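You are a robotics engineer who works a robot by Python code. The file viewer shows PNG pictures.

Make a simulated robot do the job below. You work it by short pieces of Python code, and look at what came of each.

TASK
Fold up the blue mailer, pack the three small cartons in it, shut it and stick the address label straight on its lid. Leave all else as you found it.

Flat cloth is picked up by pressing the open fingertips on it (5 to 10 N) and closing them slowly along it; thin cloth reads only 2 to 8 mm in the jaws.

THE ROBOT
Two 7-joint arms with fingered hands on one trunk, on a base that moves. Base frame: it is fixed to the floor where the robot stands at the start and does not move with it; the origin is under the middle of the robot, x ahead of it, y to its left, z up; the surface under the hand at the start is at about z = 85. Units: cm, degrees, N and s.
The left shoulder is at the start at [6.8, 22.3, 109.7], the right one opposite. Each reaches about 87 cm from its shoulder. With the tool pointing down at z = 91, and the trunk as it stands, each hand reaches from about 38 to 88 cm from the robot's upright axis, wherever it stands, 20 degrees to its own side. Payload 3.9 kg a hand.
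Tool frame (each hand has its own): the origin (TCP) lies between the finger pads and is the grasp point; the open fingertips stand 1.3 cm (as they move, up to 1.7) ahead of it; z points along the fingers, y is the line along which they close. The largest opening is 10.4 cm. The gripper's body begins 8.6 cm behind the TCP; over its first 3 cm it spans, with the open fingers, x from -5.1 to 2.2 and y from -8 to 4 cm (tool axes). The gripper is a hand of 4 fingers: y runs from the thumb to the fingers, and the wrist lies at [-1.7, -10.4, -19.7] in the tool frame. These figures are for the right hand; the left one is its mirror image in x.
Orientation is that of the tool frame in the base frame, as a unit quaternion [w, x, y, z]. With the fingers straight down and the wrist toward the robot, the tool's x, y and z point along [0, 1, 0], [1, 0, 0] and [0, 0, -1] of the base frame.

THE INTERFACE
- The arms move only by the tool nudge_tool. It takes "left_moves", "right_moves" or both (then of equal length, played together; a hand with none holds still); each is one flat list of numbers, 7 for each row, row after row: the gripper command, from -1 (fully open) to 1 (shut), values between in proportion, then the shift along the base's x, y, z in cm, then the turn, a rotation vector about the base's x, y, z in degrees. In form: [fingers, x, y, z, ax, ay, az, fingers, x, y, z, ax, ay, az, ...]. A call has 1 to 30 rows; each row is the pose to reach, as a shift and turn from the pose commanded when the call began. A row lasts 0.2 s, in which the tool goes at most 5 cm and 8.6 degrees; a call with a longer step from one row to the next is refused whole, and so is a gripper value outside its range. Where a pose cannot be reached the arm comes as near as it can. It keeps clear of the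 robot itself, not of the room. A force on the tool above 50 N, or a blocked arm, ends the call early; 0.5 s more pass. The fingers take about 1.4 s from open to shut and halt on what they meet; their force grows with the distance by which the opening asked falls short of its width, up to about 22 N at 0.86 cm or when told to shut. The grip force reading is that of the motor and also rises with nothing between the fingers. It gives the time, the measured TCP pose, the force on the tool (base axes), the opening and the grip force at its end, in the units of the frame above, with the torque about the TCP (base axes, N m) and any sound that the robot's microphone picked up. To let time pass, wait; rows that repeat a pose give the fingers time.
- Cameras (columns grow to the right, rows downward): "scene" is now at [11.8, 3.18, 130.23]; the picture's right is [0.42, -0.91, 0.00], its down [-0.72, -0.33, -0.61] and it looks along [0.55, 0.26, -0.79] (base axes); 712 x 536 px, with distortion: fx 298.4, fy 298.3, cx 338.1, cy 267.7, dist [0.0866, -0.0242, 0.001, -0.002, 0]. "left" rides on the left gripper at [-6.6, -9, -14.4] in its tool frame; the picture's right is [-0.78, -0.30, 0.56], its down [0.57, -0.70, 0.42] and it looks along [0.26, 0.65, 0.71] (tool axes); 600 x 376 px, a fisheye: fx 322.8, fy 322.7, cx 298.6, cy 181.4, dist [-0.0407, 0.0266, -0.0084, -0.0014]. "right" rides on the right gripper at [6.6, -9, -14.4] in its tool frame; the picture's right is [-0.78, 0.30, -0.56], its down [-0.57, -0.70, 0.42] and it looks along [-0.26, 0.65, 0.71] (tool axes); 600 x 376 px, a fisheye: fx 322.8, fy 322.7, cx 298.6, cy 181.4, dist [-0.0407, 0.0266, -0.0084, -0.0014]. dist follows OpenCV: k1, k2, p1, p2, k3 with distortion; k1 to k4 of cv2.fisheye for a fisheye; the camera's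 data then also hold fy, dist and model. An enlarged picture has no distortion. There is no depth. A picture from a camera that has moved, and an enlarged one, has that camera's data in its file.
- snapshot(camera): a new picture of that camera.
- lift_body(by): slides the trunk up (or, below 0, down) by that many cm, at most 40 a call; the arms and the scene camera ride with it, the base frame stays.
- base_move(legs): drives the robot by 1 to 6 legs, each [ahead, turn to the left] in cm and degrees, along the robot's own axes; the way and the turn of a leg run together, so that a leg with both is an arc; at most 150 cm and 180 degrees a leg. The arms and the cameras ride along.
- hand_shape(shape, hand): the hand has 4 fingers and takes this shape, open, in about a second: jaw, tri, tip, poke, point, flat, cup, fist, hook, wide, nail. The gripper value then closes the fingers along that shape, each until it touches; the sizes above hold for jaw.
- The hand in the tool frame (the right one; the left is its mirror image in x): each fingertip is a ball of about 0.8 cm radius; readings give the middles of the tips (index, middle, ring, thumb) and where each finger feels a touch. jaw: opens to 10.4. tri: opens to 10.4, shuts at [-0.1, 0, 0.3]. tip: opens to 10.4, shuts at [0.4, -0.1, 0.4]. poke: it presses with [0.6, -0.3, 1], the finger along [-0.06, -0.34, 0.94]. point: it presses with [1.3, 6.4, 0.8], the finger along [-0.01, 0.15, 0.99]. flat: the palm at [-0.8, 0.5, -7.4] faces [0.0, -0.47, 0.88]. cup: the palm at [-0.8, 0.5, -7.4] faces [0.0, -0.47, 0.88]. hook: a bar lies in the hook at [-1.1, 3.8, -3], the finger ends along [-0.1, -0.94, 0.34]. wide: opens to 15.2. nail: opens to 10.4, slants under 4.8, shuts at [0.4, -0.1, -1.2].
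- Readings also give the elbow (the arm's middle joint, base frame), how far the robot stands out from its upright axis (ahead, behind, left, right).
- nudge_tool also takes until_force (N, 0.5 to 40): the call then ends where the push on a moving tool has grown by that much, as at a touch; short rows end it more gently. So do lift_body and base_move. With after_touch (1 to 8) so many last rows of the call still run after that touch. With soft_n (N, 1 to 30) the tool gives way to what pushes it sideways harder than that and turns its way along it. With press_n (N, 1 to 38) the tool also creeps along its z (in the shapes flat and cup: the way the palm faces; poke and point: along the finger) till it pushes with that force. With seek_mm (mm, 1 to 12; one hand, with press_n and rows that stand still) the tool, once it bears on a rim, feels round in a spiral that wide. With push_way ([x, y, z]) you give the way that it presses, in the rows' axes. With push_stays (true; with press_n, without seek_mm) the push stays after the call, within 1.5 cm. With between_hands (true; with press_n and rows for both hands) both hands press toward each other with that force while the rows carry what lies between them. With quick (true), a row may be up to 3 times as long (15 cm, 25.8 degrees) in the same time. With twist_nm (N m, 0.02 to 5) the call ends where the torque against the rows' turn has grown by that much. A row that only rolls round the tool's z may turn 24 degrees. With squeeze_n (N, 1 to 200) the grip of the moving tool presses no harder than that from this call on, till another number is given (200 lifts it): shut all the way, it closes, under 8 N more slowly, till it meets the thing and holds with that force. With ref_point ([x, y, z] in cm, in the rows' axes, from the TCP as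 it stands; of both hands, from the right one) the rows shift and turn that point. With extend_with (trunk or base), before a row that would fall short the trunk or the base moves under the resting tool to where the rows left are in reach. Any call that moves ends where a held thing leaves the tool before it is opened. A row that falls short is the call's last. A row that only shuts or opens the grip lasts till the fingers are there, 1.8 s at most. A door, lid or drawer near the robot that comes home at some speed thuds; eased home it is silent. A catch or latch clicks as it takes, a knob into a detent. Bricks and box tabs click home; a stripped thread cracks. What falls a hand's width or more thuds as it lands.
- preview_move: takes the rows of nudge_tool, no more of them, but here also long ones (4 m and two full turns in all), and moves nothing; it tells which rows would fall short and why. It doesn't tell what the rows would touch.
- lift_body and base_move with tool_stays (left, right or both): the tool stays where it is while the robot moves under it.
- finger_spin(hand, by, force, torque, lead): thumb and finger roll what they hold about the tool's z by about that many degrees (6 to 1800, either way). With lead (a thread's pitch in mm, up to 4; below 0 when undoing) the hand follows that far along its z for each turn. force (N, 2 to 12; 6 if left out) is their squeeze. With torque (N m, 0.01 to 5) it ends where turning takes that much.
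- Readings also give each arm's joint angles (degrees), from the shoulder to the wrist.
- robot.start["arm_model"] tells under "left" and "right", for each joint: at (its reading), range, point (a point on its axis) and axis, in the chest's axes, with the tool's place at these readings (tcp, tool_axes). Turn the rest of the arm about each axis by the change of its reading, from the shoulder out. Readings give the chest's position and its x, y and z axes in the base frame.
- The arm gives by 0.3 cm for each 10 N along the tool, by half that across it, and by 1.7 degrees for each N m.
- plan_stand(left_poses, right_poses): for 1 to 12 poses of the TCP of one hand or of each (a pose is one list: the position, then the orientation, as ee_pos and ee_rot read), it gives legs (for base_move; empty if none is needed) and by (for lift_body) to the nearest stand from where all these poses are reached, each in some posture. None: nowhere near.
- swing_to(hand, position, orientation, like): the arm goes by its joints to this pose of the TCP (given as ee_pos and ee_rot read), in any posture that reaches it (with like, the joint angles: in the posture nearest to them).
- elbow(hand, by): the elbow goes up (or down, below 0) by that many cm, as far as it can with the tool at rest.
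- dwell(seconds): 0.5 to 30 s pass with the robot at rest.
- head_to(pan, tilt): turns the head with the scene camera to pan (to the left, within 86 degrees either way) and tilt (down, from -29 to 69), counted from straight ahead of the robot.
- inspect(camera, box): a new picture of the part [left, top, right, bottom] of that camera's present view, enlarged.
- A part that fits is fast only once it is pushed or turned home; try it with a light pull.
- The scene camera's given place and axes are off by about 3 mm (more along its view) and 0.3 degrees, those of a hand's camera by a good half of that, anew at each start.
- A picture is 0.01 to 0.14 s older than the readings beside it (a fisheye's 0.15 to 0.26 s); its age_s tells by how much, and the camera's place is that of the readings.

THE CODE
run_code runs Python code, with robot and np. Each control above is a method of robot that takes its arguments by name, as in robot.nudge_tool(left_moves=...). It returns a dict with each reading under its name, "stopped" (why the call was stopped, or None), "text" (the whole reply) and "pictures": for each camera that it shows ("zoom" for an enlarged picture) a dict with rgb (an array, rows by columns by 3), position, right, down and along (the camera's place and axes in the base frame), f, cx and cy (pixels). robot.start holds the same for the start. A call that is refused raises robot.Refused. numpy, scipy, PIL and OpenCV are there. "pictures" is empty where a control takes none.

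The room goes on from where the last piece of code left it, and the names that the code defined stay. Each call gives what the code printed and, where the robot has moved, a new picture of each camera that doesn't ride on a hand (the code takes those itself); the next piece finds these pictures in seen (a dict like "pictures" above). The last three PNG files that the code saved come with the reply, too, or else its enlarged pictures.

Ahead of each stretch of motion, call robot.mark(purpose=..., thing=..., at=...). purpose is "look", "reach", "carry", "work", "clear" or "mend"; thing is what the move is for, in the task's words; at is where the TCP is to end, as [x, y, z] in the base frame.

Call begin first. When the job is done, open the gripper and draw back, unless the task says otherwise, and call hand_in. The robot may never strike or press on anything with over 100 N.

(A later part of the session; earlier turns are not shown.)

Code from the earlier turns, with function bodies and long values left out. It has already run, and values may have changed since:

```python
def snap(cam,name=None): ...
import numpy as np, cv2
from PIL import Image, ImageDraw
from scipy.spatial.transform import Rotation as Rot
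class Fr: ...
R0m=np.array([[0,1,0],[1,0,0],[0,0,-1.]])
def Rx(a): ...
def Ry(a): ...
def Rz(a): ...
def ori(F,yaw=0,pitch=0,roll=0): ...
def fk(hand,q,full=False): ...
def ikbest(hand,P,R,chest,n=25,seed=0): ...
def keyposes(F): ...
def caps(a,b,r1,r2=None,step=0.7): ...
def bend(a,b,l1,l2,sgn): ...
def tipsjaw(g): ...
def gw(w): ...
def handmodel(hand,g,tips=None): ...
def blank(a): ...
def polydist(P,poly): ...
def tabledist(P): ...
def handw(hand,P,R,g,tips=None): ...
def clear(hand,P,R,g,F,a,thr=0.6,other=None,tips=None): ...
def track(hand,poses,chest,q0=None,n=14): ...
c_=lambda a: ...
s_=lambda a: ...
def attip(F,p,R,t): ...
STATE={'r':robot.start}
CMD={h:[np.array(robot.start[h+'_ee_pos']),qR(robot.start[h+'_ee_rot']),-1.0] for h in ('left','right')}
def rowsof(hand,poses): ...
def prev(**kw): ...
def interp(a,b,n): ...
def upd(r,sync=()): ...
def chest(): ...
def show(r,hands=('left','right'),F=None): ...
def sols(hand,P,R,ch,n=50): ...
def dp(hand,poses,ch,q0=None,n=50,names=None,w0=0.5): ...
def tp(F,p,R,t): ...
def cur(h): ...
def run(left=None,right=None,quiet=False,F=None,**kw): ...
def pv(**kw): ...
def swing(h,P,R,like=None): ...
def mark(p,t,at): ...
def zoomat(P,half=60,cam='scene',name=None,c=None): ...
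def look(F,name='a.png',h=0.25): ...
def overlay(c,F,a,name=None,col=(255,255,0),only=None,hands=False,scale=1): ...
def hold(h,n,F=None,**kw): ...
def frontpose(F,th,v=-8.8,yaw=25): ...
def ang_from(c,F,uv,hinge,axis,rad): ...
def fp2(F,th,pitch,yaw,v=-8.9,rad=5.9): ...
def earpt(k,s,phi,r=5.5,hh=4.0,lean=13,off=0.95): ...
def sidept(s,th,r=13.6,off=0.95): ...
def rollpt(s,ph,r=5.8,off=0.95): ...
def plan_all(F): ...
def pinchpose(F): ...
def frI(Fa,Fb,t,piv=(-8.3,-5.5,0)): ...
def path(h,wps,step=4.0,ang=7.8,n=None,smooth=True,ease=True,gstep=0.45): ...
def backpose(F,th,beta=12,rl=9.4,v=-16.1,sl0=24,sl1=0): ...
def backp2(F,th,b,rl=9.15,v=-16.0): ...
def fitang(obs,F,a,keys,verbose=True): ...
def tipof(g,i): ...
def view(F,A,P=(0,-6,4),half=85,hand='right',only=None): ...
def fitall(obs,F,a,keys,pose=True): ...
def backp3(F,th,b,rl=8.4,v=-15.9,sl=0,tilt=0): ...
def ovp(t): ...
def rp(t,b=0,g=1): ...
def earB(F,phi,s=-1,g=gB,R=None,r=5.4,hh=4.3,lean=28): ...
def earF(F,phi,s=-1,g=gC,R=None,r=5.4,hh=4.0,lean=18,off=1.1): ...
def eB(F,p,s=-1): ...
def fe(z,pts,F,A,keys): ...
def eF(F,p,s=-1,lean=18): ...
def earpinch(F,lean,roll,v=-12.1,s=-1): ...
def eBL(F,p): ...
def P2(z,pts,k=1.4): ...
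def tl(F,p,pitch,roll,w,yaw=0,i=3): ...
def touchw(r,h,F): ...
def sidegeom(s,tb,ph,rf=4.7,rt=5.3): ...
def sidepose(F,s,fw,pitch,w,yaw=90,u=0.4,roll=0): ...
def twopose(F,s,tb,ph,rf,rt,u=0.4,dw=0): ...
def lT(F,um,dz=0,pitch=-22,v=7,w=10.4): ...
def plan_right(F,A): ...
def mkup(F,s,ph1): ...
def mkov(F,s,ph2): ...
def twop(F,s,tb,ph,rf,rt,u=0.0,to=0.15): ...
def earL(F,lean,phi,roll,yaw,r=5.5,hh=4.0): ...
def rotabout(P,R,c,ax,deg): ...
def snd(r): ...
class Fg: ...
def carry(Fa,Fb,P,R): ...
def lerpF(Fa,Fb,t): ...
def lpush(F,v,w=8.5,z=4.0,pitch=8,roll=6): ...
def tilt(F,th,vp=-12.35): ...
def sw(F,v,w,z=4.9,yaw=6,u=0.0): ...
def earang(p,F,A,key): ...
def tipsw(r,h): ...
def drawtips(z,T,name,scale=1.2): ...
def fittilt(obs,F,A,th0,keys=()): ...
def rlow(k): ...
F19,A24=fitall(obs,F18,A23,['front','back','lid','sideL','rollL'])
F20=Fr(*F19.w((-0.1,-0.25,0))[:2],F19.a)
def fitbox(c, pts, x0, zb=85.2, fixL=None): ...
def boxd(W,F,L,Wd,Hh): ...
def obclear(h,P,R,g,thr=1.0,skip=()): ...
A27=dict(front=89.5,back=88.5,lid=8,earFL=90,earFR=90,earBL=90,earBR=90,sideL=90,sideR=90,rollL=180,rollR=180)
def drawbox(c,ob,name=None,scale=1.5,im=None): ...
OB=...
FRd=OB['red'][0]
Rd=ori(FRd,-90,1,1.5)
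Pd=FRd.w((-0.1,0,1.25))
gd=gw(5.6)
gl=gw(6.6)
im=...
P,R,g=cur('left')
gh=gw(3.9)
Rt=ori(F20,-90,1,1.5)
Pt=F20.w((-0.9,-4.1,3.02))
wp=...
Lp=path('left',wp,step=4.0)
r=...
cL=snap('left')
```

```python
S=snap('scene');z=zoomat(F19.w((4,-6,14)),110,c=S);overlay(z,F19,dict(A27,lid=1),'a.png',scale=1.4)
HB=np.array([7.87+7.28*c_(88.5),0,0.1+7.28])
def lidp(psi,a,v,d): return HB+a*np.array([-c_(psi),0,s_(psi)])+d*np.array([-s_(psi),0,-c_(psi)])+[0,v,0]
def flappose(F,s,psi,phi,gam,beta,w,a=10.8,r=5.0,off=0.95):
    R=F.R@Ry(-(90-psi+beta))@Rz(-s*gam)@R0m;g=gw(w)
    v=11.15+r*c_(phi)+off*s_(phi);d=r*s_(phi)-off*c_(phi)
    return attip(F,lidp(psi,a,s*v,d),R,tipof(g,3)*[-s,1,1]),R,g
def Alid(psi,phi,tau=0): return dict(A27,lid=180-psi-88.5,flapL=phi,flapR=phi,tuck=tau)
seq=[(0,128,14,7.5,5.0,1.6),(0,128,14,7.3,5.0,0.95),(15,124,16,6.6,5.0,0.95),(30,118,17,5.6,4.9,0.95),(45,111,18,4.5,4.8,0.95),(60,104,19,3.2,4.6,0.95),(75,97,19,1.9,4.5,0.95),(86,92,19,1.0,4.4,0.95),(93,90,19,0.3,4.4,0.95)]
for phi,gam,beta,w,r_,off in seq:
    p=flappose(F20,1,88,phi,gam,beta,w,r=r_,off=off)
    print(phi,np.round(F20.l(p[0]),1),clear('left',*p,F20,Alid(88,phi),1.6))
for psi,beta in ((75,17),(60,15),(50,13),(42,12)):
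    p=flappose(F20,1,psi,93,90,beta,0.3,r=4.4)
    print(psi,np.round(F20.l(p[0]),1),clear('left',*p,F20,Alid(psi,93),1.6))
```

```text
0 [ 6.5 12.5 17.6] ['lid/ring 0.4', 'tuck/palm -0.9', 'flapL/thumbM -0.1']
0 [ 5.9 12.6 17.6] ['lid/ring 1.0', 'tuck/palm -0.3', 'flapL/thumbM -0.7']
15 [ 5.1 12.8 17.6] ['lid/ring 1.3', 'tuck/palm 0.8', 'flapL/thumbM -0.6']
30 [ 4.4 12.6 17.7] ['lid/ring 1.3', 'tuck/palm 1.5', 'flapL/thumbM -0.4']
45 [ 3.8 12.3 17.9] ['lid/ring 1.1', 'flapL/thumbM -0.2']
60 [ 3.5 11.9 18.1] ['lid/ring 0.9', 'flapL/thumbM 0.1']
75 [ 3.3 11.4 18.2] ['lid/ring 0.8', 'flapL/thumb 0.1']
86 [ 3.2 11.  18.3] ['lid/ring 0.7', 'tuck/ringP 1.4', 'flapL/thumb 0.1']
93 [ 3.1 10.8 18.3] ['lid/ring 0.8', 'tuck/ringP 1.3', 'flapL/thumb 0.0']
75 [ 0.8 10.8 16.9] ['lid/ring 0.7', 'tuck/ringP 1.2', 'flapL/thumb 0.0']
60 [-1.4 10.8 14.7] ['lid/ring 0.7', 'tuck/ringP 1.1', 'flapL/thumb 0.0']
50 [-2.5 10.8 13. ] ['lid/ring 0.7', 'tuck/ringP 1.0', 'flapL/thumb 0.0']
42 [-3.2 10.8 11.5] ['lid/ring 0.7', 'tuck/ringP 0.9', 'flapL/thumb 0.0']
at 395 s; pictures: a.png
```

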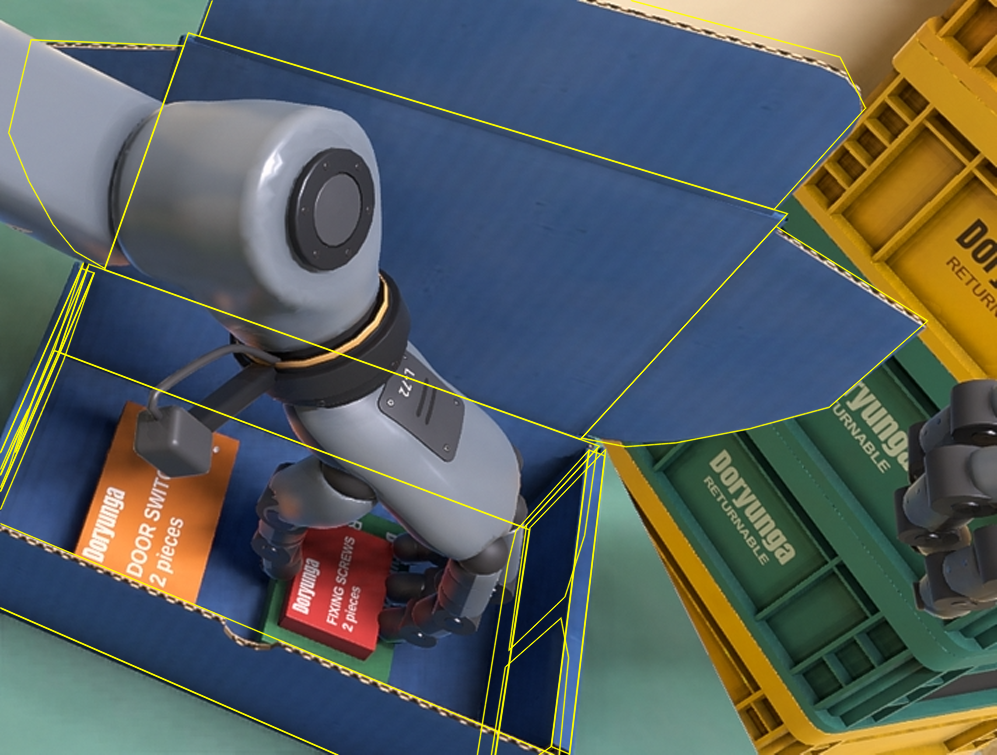

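```python
from scipy.optimize import minimize
def fp(F,s,psi,phi,x):
    gam,beta,kap,w,a,r,off=x
    R=F.R@Ry(-(90-psi+beta))@Rx(-s*kap)@Rz(-s*gam)@R0m;g=gw(w)
    v=11.15+r*c_(phi)+off*s_(phi);d=r*s_(phi)-off*c_(phi)
    return attip(F,lidp(psi,a,s*v,d),R,tipof(g,3)*[-s,1,1]),R,g
def dists(p,psi,phi):
    W,rad,N=handw('left',*p);Q=F20.l(W);bl=blank(Alid(psi,phi));th=np.char.startswith(N,'thumb')
    D={k:polydist(Q,bl[k])-rad-0.125 for k in('lid','tuck','flapL')}
    return min(D['lid'].min(),D['tuck'].min()),D['flapL'][th].min(),D['flapL'][~th].min()
for x in ([128,14,10,7.5,11,5,1.8],[122,12,15,8,11,5,1.8],[120,10,20,8,11,5.2,1.9],[125,8,15,7.5,11,5.2,1.7],[118,8,22,8.5,11,5.2,1.9],[130,16,12,7,11.2,5.2,2.0]):
    p=fp(F20,1,89,0,x);print(x,np.round(dists(p,89,0),2),clear('left',*p,F20,Alid(89,0),2.0))
```

```text
[128, 14, 10, 7.5, 11, 5, 1.8] [-0.11  0.17  3.24] ['lid/ring 0.6', 'tuck/palm -0.1', 'flapL/thumbM 0.2']
[122, 12, 15, 8, 11, 5, 1.8] [-0.41  0.2   3.23] ['lid/ring 0.0', 'tuck/palm -0.4', 'flapL/thumbM 0.2']
[120, 10, 20, 8, 11, 5.2, 1.9] [-0.45  0.41  2.7 ] ['lid/ring -0.3', 'tuck/ringP -0.4', 'flapL/thumbM 0.4']
[125, 8, 15, 7.5, 11, 5.2, 1.7] [-0.41  0.33  2.88] ['lid/ring 0.2', 'tuck/palm -0.4', 'flapL/thumbM 0.4']
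[118, 8, 22, 8.5, 11, 5.2, 1.9] [-0.77  0.44  2.83] ['lid/ring -0.5', 'tuck/ringP -0.7', 'flapL/thumbM 0.5']
[130, 16, 12, 7, 11.2, 5.2, 2.0] [0.5  0.44 2.59] ['lid/ring 0.5', 'tuck/palm 0.5', 'flapL/thumbM 0.5']
at 395 s; pictures: none, as the robot has not moved
```

```python
from scipy.optimize import brentq
X0=[137,17,12,7,11.2,5.2,2.3]
print(np.round(dists(fp(F20,1,89,0,X0),89,0),2))
FS=[]
for phi,gam,beta,kap,w,a,r_ in [(0,136,17,11,6.6,11.2,5.2),(12,131,17,9,5.9,11.1,5.1),(25,125,17,7,5.2,11.0,5.0),(38,118,18,5,4.4,10.9,4.9),(51,111,18,3,3.5,10.8,4.7),(64,104,18,2,2.6,10.8,4.6),(76,98,18,1,1.7,10.8,4.5),(86,93,18,0,0.9,10.8,4.4),(93,90,18,0,0.3,10.8,4.4)]:
    psi=88
    offs=np.arange(2.6,0.7,-0.02);off=next((o for o in offs if dists(fp(F20,1,psi,phi,[gam,beta,kap,w,a,r_,o]),psi,phi)[1]<0.0),0.92)
    x=[gam,beta,kap,w,a,r_,off];FS.append((psi,phi,x));print(phi,round(off,2),np.round(dists(fp(F20,1,psi,phi,x),psi,phi),2))
CS=[(psi,93,[90,beta,0,0.0,10.8,4.4,0.92]) for psi,beta in ((83,17),(76,16),(69,15),(62,14),(55,13),(49,12),(44,12),(41,12))]
def seqposes(F,s): 
    p0=fp(F,s,89,0,X0)
    return [(p0[0]+F.R@[-0.3,0,5.5],p0[1],p0[2]),p0],[fp(F,s,*q) for q in FS],[fp(F,s,*q) for q in CS]
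aL,fL,cL_=seqposes(F20,1);aR,fR,cR_=seqposes(F20,-1)
P,R,g=cur('left');gl=gw(5.2)
CMD['left'][2]=gl
goL=path('left',[(P+F20.R@[-0.2,0.0,3],R,gl),(F20.w((-3,0,12)),ori(F20,-92,1,5),gl),(F20.w((0.5,11,22)),ori(F20,-118,4,14),gw(6.5)),aL[0],aL[1]],step=4.2);CMD['left'][2]=1.0
upd(STATE['r'],('right',))
goR=path('right',[(F20.w((1.5,-17,23)),ori(F20,120,4,-14),gw(6.5)),aR[0],aR[1]],step=4.0)
print([ (i,x) for i,p in enumerate(goL) for x in clear('left',*p,F20,Alid(89,0),0.6)]);print([ (i,x) for i,p in enumerate(goR) for x in clear('right',*p,F20,Alid(89,0),0.6)])
pv(left=goL+fL+cL_);pv(right=goR+fR+cR_)
print(clear('left',*cL_[-1],F20,Alid(41,93),0.5,other=handw('right',*cR_[-1])),np.round(cL_[-1][0],1),np.round(cR_[-1][0],1))
```

```text
[1.   0.68 2.67]
0 1.48 [ 1.44 -0.    2.76]
12 1.34 [ 1.6 -0.   2.6]
25 1.18 [ 1.65 -0.02  2.57]
38 1.06 [ 1.52 -0.01  2.43]
51 0.92 [ 1.26 -0.02  2.21]
64 0.92 [ 1.04 -0.    1.78]
76 0.92 [ 0.87 -0.    1.25]
86 0.92 [ 0.73 -0.    0.71]
93 0.92 [ 0.74 -0.01  0.11]
[]
[]
left 29 ['every row is in reach']
right 25 ['every row is in reach']
['flapL/index -0.2'] [48.4  1.3 96.3] [ 46.6 -20.5  96.3]
at 395 s; pictures: scene
```

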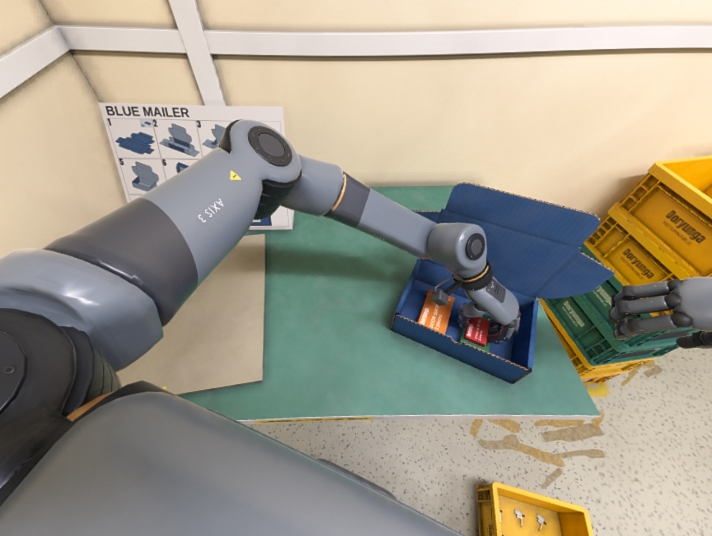

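```python
mark('clear','red carton',P+[0,0,9])
r=run(left=[(P,R,gl)],quiet=True);print(r['stopped'],r['left_width'],r.get('left_touch'))
upd(r,('left','right'))
goL=path('left',[(P+F20.R@[-0.2,0.0,3],R,gl),(F20.w((-3,0,12)),ori(F20,-92,1,5),gl),(F20.w((0.5,11,22)),ori(F20,-118,4,14),gw(6.5)),aL[0]],step=4.2)
goR=path('right',[(F20.w((1.5,-17,23)),ori(F20,120,4,-14),gw(6.5)),aR[0]],n=len(goL))
print([ (i,x) for i,(p,q) in enumerate(zip(goL,goR)) for x in clear('left',*p,F20,Alid(89,0),0.6,other=handw('right',*q))+clear('right',*q,F20,Alid(89,0),0.6)])
mark('reach','blue mailer: lid side flaps',aL[1][0])
r=run(left=goL,right=goR,F=F20)
z,c=view(F19,Alid(89,0),P=(4,0,14),half=130,hand='left')
cR=snap('right');overlay(cR,F20,Alid(89,0),'c.png',scale=1.5)
```

```text
None 5.03 None
[]
t 399.5 stopped None {}
left pos [58.39, 3.04, 109.01] [ 6.53 13.49 24.01] err [-0.08 -0.    0.13] aerr 0.3 F [0.6, -0.6, -0.5] w 7.05 gf 0.1 q [91, 50, -93, 69, -36, 74, 55] {}
right pos [56.27, -23.8, 108.82] [  6.66 -13.44  23.82] err [ 0.06  0.05 -0.06] aerr 0.1 F [-0.3, 0.4, 0.1] w 7.01 gf 0.1 q [44, 57, -17, 95, 107, -104, -97] {}
at 399 s; pictures: scene, a.png, b.png, c.png
```

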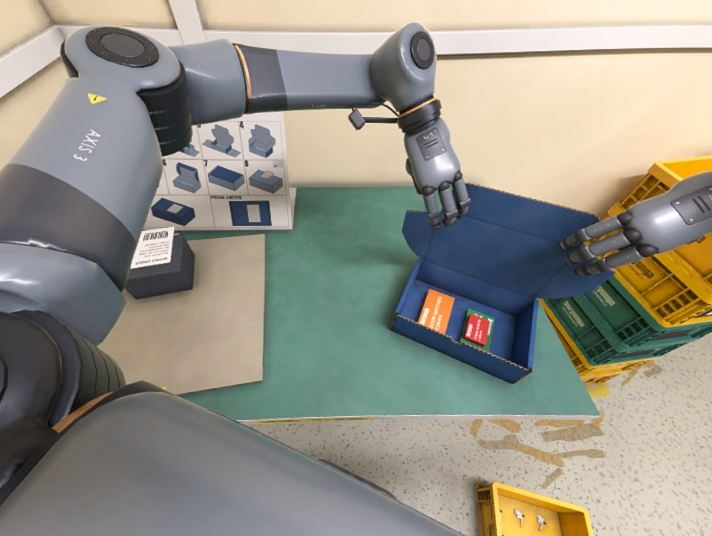

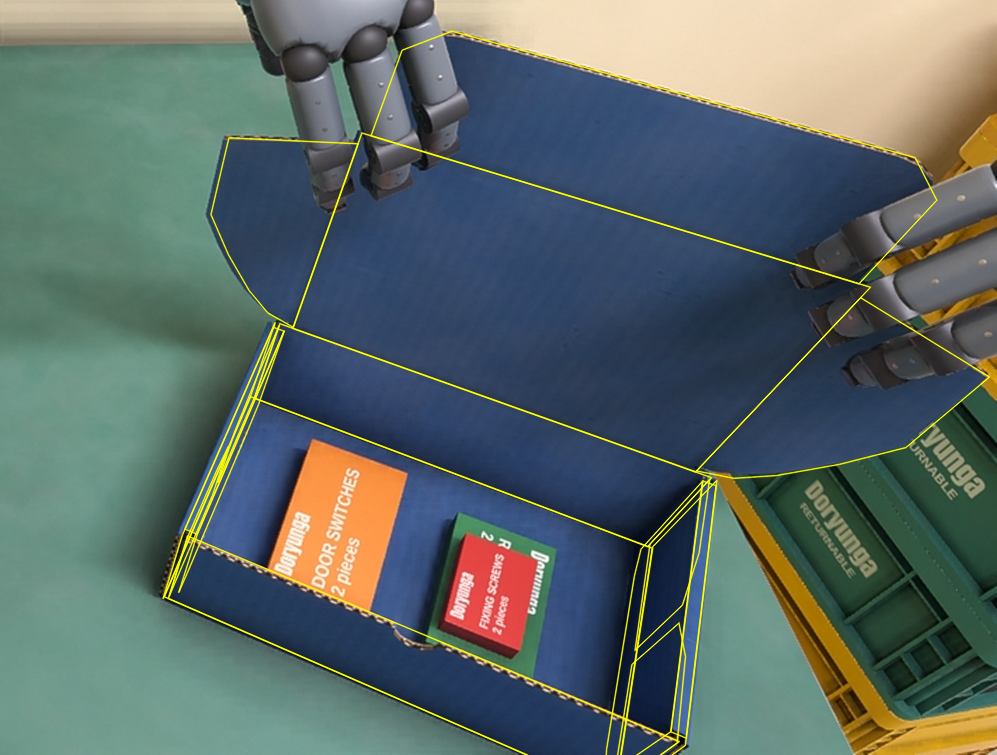

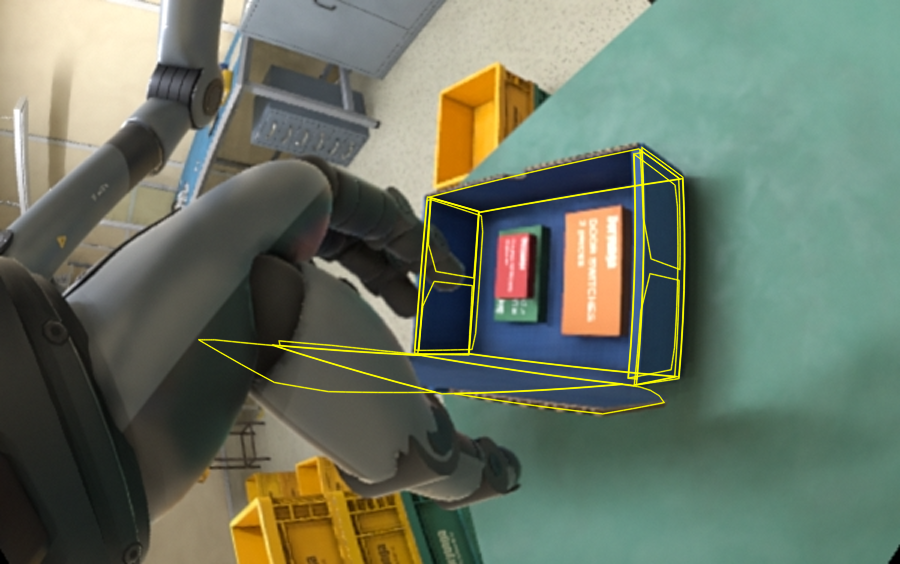

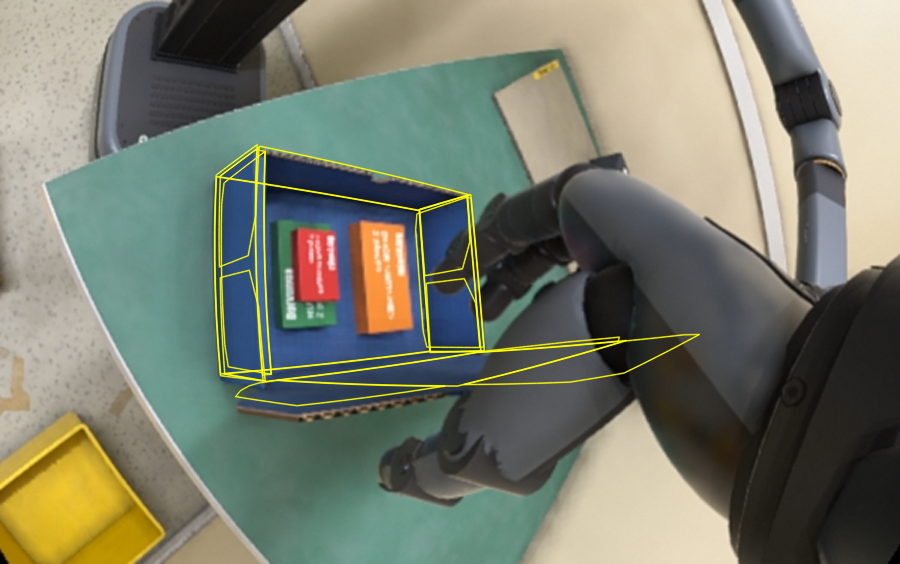

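```python
import inspect as _i
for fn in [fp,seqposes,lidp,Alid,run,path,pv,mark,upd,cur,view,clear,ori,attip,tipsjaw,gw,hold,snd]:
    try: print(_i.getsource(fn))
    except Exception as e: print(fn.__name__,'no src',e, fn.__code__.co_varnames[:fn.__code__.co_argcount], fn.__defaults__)
print(FS,CS,X0)
print(A27)
print(CMD)
c=snap('scene','a')
```

```text
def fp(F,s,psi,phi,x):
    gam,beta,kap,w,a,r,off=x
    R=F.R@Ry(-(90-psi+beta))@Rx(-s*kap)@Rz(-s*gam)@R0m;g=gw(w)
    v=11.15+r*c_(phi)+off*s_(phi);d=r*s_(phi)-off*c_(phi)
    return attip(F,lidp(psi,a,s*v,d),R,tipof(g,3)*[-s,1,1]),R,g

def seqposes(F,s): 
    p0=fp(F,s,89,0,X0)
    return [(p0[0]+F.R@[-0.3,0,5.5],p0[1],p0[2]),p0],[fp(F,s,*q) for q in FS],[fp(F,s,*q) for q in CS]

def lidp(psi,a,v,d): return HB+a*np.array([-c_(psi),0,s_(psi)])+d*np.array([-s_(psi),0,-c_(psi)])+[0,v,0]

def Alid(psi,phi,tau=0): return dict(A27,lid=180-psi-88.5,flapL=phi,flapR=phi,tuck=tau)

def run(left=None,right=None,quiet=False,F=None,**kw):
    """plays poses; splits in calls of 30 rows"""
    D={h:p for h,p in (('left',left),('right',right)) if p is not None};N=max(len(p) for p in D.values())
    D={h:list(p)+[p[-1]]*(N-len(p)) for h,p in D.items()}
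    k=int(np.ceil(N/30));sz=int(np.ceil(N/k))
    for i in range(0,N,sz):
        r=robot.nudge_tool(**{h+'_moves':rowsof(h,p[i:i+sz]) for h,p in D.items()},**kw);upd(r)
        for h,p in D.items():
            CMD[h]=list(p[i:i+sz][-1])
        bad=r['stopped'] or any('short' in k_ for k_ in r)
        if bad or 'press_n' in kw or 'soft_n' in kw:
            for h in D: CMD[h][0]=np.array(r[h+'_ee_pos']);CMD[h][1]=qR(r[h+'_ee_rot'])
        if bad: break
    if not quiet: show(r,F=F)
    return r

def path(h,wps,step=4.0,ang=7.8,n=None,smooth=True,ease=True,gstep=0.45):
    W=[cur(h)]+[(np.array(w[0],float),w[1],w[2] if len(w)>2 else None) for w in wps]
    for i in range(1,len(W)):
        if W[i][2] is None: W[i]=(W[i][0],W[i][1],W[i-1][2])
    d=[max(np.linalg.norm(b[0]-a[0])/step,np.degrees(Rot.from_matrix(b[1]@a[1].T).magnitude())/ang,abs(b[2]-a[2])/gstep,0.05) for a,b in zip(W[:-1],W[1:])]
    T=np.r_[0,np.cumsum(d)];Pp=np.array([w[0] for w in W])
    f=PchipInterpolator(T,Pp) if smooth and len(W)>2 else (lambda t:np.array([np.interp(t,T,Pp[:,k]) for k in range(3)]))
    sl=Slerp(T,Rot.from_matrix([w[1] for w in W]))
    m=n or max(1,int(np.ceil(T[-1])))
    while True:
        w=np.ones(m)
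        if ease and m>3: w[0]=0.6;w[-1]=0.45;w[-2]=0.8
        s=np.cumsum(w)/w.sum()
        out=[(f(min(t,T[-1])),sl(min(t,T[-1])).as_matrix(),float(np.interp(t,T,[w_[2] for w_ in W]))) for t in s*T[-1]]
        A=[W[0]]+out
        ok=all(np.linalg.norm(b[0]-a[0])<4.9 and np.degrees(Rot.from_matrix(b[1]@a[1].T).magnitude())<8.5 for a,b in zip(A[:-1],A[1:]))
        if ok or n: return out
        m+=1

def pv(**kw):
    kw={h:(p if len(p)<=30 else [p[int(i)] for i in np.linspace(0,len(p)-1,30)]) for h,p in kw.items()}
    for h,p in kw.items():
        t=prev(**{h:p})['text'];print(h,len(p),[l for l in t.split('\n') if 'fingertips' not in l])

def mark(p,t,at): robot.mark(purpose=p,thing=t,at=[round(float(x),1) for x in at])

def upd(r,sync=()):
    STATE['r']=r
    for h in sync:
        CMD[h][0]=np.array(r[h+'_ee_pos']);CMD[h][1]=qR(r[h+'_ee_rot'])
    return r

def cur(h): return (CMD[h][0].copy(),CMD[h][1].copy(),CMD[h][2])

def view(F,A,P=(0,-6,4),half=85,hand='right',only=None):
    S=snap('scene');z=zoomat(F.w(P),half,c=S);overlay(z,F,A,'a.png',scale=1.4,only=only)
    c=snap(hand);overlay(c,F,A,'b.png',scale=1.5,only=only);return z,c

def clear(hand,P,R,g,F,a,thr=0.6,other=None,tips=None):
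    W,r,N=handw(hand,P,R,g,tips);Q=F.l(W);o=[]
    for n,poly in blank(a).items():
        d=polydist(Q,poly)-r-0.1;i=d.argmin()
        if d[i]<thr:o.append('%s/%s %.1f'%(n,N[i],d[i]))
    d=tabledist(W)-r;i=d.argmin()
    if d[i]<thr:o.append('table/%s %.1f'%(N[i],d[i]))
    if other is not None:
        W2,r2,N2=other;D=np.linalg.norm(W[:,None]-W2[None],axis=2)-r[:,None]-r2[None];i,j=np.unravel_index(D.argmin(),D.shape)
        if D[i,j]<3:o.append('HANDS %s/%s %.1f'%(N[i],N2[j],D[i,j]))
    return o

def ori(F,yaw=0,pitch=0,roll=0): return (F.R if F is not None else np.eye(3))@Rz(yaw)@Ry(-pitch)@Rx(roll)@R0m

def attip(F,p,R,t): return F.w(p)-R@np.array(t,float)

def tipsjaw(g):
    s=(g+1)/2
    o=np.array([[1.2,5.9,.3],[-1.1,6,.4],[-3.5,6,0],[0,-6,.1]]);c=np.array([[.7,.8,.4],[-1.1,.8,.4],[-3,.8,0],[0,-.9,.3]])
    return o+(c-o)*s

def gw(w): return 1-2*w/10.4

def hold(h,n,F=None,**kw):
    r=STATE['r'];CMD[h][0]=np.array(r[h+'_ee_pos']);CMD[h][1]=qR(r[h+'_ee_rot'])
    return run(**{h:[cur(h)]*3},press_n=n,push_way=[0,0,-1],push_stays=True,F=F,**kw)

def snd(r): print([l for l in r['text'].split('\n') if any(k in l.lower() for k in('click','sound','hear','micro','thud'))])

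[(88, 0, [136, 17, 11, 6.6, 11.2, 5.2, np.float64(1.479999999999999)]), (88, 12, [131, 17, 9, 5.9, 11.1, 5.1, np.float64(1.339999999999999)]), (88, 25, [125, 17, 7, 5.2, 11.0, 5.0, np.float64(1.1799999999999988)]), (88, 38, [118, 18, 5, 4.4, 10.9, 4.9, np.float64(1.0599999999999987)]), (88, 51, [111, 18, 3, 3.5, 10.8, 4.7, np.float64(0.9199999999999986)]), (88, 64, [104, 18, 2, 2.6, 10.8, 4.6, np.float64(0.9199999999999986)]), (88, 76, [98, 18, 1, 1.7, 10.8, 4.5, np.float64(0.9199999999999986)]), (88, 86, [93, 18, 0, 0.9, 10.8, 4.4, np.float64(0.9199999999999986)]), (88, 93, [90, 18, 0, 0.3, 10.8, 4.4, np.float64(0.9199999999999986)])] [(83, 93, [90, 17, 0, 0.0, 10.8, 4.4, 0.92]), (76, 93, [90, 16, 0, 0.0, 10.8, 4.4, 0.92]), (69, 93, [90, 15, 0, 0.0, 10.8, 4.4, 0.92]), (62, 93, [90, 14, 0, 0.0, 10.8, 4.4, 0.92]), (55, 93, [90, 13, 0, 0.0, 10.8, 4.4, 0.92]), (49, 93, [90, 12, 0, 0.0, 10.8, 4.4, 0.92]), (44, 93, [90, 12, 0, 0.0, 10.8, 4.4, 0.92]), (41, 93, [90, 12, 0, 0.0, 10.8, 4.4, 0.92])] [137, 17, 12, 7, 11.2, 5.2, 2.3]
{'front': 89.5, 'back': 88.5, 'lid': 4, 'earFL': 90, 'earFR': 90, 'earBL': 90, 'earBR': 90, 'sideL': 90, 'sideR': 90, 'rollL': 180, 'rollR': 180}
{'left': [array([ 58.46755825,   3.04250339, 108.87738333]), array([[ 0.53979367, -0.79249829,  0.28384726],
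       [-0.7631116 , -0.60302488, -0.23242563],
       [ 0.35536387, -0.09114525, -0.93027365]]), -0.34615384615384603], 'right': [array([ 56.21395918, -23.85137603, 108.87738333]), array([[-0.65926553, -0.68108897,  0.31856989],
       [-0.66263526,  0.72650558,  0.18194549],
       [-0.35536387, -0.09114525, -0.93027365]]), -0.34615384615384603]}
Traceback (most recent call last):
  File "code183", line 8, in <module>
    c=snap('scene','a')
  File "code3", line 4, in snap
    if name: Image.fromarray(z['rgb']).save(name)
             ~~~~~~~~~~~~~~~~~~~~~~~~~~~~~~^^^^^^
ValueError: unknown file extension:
at 399 s; pictures: none, as the robot has not moved
```

```python
S=snap('scene');z=zoomat(F19.w((4,0,12)),130,c=S);overlay(z,F19,Alid(89,0),'a.png',scale=1.4)
c=snap('right');overlay(c,F20,Alid(89,0),'b.png',scale=1.5)
c=snap('left');overlay(c,F20,Alid(89,0),'c.png',scale=1.5)
r=STATE['r']
for h in('left','right'): print(h,F20.l(tipsw(r,h)).round(2))
```

```text
left [[ 2.87 11.45 22.92]
 [ 4.12  9.74 23.65]
 [ 5.34  8.21 24.79]
 [ 9.75 16.24 24.14]]
right [[  3.02 -11.31  22.76]
 [  4.29  -9.8   23.41]
 [  5.55  -8.33  24.61]
 [  9.93 -16.23  23.92]]
at 399 s; pictures: a.png, b.png, c.png
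```

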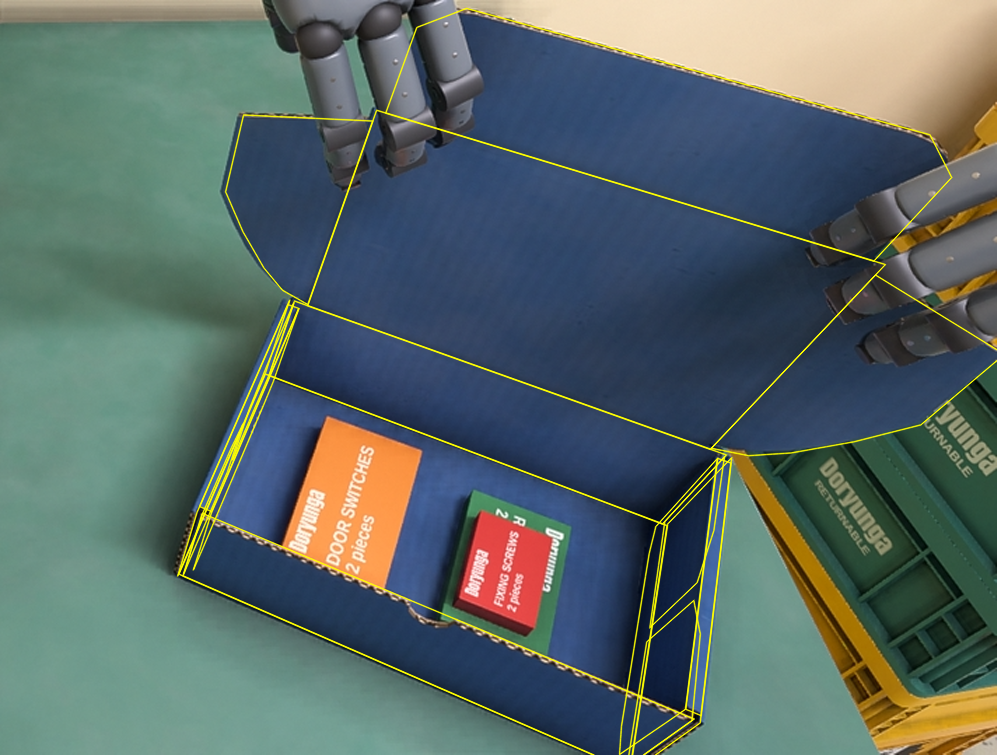

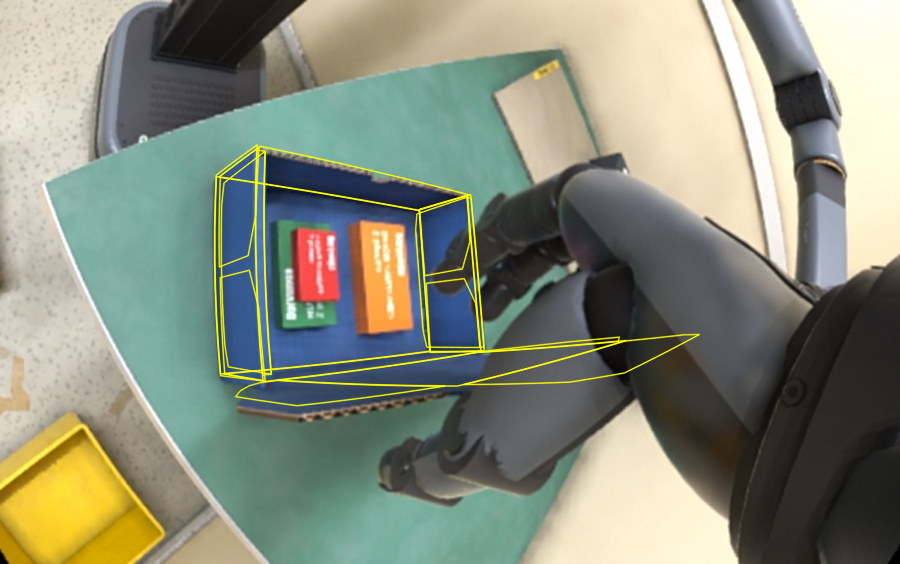

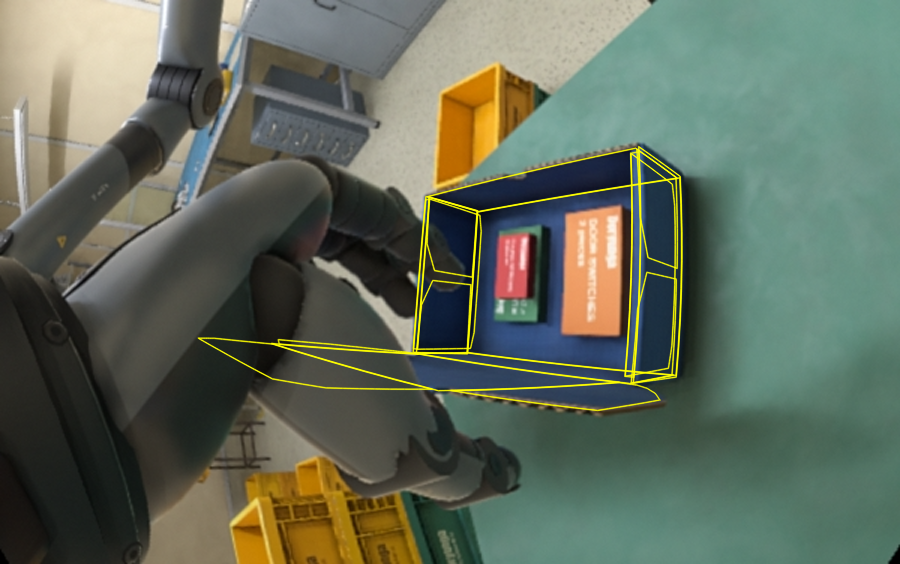

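```python
aL,fL,cL_=seqposes(F20,1);aR,fR,cR_=seqposes(F20,-1)
def tolid(psi,p):
    q=np.array(p)-HB;return np.array([q@[-c_(psi),0,s_(psi)],p[1],q@[-s_(psi),0,-c_(psi)]])
prevp=aR[1]
for (psi,phi,x),p in zip([(89,0,X0)]+FS+CS,[aR[1]]+fR+cR_):
    T=F20.l(p[0]+(p[1]@tipsjaw(p[2]).T).T)
    print(psi,phi,'step %.1f %.1f'%(np.linalg.norm(p[0]-prevp[0]),np.degrees(Rot.from_matrix(p[1]@prevp[1].T).magnitude())),[tolid(psi,t).round(1).tolist() for t in T],clear('right',p[0],p[1],p[2],F20,Alid(psi,phi),0.5));prevp=p
print(blank(Alid(89,0))['flapR'].round(2))
print(blank(Alid(89,0))['tuck'].round(2))
```

```text
89 0 step 0.0 0.0 [[10.0, -11.3, 4.6], [10.7, -9.8, 3.4], [11.8, -8.2, 2.1], [11.2, -16.3, -2.3]] []
88 0 step 0.8 1.6 [[10.0, -11.5, 5.0], [10.7, -9.9, 3.8], [11.8, -8.4, 2.5], [11.2, -16.3, -1.5]] ['flapR/thumbM 0.0']
88 12 step 0.7 5.4 [[10.0, -11.4, 5.3], [10.7, -10.0, 3.9], [11.7, -8.7, 2.5], [11.1, -16.4, -0.3]] ['flapR/thumbM 0.0']
88 25 step 0.8 6.3 [[10.1, -11.2, 5.7], [10.7, -10.0, 4.1], [11.7, -8.8, 2.6], [11.0, -16.2, 1.0]] ['flapR/thumbM 0.0']
88 38 step 0.7 7.2 [[10.0, -10.8, 5.7], [10.6, -9.8, 4.1], [11.7, -8.9, 2.4], [10.9, -15.7, 2.2]] ['flapR/thumbM 0.0']
88 51 step 0.7 7.3 [[10.1, -10.3, 5.6], [10.6, -9.6, 3.9], [11.7, -8.9, 2.2], [10.8, -14.8, 3.1]] ['flapR/thumbM 0.0']
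88 64 step 0.6 7.1 [[10.2, -10.1, 5.5], [10.8, -9.6, 3.7], [11.8, -9.1, 2.0], [10.8, -14.0, 3.7]] ['flapR/thumb 0.0']
88 76 step 0.5 6.1 [[10.4, -9.9, 5.3], [10.9, -9.6, 3.5], [11.9, -9.4, 1.8], [10.8, -13.1, 4.1]] ['flapR/thumb 0.0']
88 86 step 0.4 5.1 [[10.4, -9.8, 5.1], [11.0, -9.7, 3.4], [12.0, -9.6, 1.7], [10.8, -12.4, 4.3]] ['flapR/thumb 0.0']
88 93 step 0.3 3.0 [[10.5, -9.8, 5.1], [11.0, -9.8, 3.4], [12.0, -9.8, 1.7], [10.8, -11.8, 4.4]] ['flapR/thumb 0.0']
83 93 step 1.0 4.0 [[10.5, -10.1, 5.1], [11.0, -10.1, 3.4], [12.0, -10.1, 1.7], [10.8, -11.8, 4.4]] ['flapR/index -0.2']
76 93 step 1.5 6.0 [[10.5, -10.1, 5.1], [11.0, -10.1, 3.4], [11.9, -10.1, 1.6], [10.8, -11.8, 4.4]] ['flapR/index -0.2']
69 93 step 1.5 6.0 [[10.5, -10.1, 5.1], [11.0, -10.1, 3.4], [11.9, -10.1, 1.6], [10.8, -11.8, 4.4]] ['flapR/index -0.2']
62 93 step 1.5 6.0 [[10.5, -10.1, 5.1], [11.0, -10.1, 3.4], [11.8, -10.1, 1.6], [10.8, -11.8, 4.4]] ['flapR/index -0.2']
55 93 step 1.5 6.0 [[10.5, -10.1, 5.1], [11.0, -10.1, 3.3], [11.8, -10.1, 1.6], [10.8, -11.8, 4.4]] ['flapR/index -0.2']
49 93 step 1.2 5.0 [[10.6, -10.1, 5.1], [10.9, -10.1, 3.3], [11.7, -10.1, 1.6], [10.8, -11.8, 4.4]] ['flapR/index -0.2']
44 93 step 1.0 5.0 [[10.6, -10.1, 5.1], [10.9, -10.1, 3.3], [11.7, -10.1, 1.6], [10.8, -11.8, 4.4]] ['flapR/index -0.2']
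41 93 step 0.6 3.0 [[10.6, -10.1, 5.1], [10.9, -10.1, 3.3], [11.7, -10.1, 1.6], [10.8, -11.8, 4.4]] ['flapR/index -0.2']
[[  8.06 -11.15   7.48]
 [  8.05 -12.8    7.93]
 [  8.03 -14.2    9.23]
 [  7.99 -15.9   11.53]
 [  7.94 -17.4   14.13]
 [  7.84 -17.4   19.83]
 [  7.81 -11.15  21.93]]
[[  7.79 -10.7   22.63]
 [  7.71 -10.7   27.72]
 [  7.68  -9.    29.32]
 [  7.68   9.    29.32]
 [  7.71  10.7   27.72]
 [  7.79  10.7   22.63]]
at 399 s; pictures: none, as the robot has not moved
```

```python
mark('reach','side flaps of the lid',aR[1][0])
n=3
L=path('left',[aL[1]],n=n);Rr=path('right',[aR[1]],n=n)
r=run(left=L,right=Rr,F=F20,squeeze_n=10)
mark('work','fold the side flaps of the lid in',fR[-1][0])
r=run(left=fL[:5],right=fR[:5],F=F20)
S=snap('scene');z=zoomat(F19.w((4,0,12)),130,c=S);overlay(z,F19,Alid(85,51),'a.png',scale=1.4)
c=snap('right');overlay(c,F20,Alid(85,51),'b.png',scale=1.5)
c=snap('left');overlay(c,F20,Alid(85,51),'c.png',scale=1.5)
```

```text
t 400.6 stopped None {}
left pos [59.0, 2.91, 103.51] [ 7.15 13.41 18.51] err [ 0.23 -0.11  0.13] aerr 0.2 F [-0.4, 0.6, 0.0] w 7.05 gf 0.1 q [87, 47, -94, 67, -38, 71, 52] {}
right pos [56.6, -23.83, 103.4] [  6.99 -13.44  18.4 ] err [0.09 0.05 0.02] aerr 0.1 F [0.1, 0.8, -0.8] w 7.01 gf 0.1 q [40, 55, -19, 94, 103, -100, -102] {}
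t 402.1 stopped None {}
left pos [55.66, 2.27, 103.13] [ 3.88 12.49 18.13] err [0.28 0.07 0.05] aerr 0.2 F [0.2, 2.0, 0.4] w 4.91 gf 10.1 q [90, 58, -99, 90, -42, 46, 82] {'left_touch': [None, None, [3.79, 3.15, 0.2], [-0.56, -3.81, -1.71]]}
right pos [53.29, -22.59, 103.2] [  3.59 -12.48  18.2 ] err [-0.02 -0.08  0.12] aerr 0.4 F [-1.0, -2.9, 0.2] w 5.05 gf 9.7 q [26, 62, -14, 114, 97, -81, -72] {'right_touch': [None, None, [-3.77, 3.04, 0.05], [0.58, -3.8, -1.58]]}
at 403 s; pictures: scene, a.png, b.png, c.png
```

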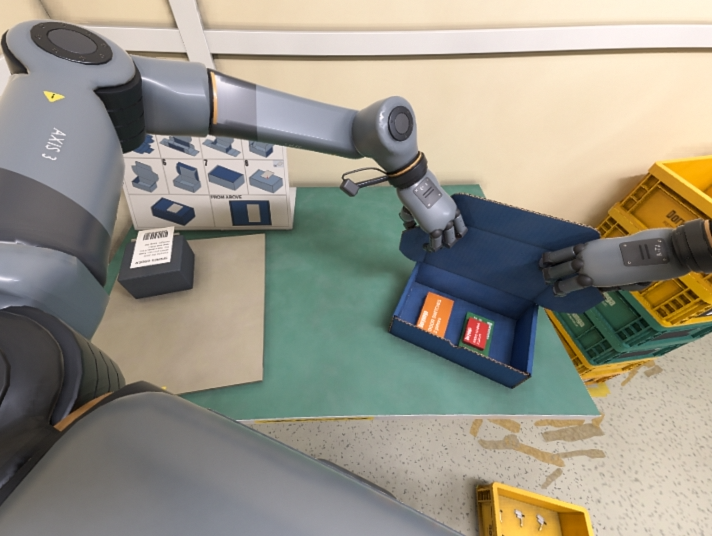

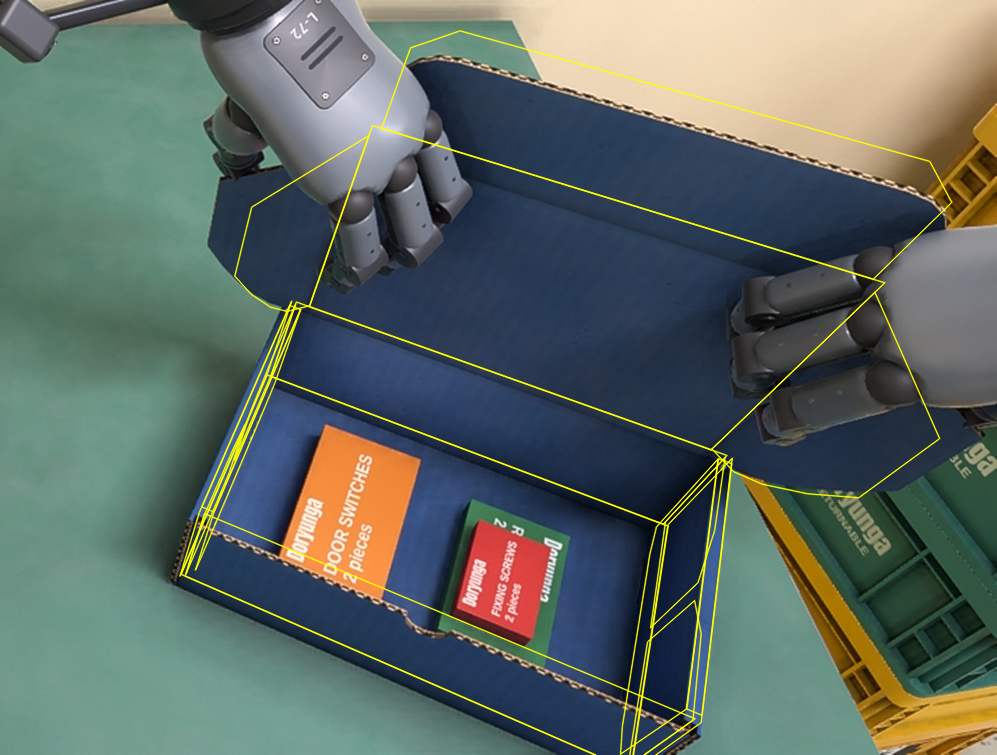

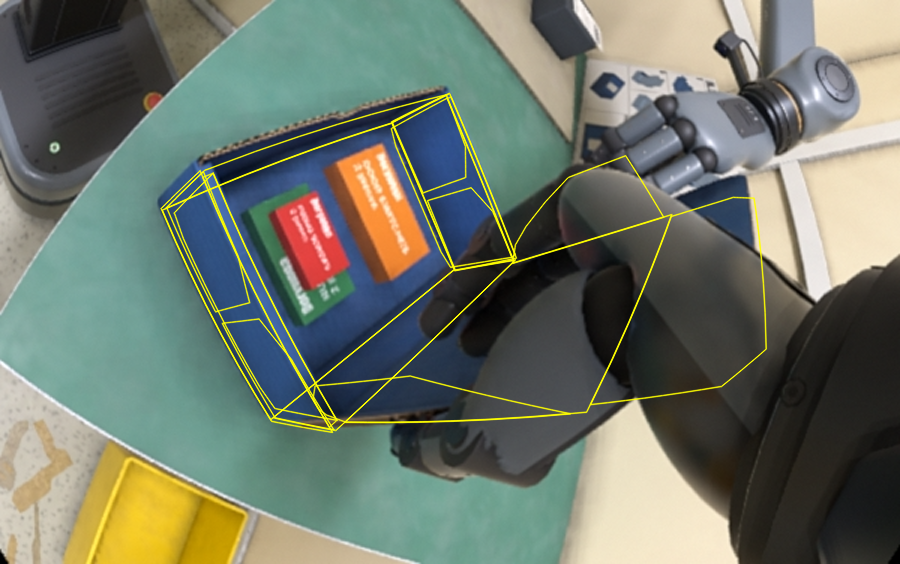

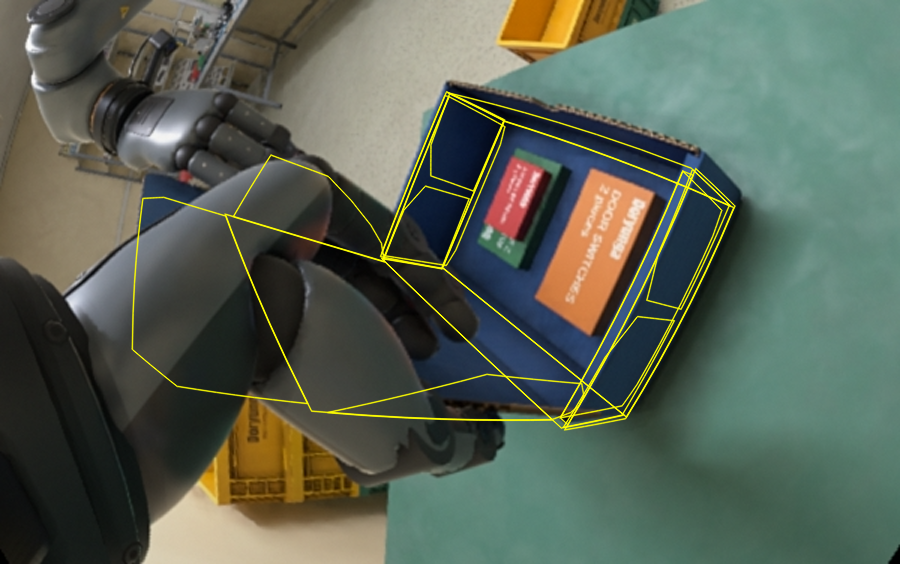

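```python
for k,v in blank(dict(A27)).items():
    if k in('lid','front','back'): print(k,v.round(2))
r=STATE['r']
for h in('left','right'): print(h,F20.l(tipsw(r,h)).round(2))
S=snap('scene');z=zoomat(F19.w((3,0,11)),125,c=S);Image.fromarray(z['rgb']).resize((int(z['rgb'].shape[1]*1.8),int(z['rgb'].shape[0]*1.8)),Image.LANCZOS).save('a.png')
overlay(z,Fr(*F19.w((-0.6,0,0))[:2],F19.a),Alid(72,15,-15),'b.png',scale=1.8)
```

```text
front [[ -7.87 -11.95   0.1 ]
 [ -7.93 -11.95   7.38]
 [ -7.93  11.95   7.38]
 [ -7.87  11.95   0.1 ]]
back [[  7.87 -11.95   0.1 ]
 [  8.06 -11.95   7.38]
 [  8.06  11.95   7.38]
 [  7.87  11.95   0.1 ]]
lid [[  8.06 -11.15   7.38]
 [  7.4  -11.15  22.61]
 [  7.4   11.15  22.61]
 [  8.06  11.15   7.38]]
left [[ 2.25 10.45 17.34]
 [ 3.99  9.62 18.04]
 [ 5.43  8.2  18.95]
 [ 5.34 16.11 18.2 ]]
right [[  2.16 -10.48  17.25]
 [  3.67  -9.49  18.1 ]
 [  5.31  -8.26  19.07]
 [  5.11 -16.11  18.18]]
at 403 s; pictures: a.png, b.png
```

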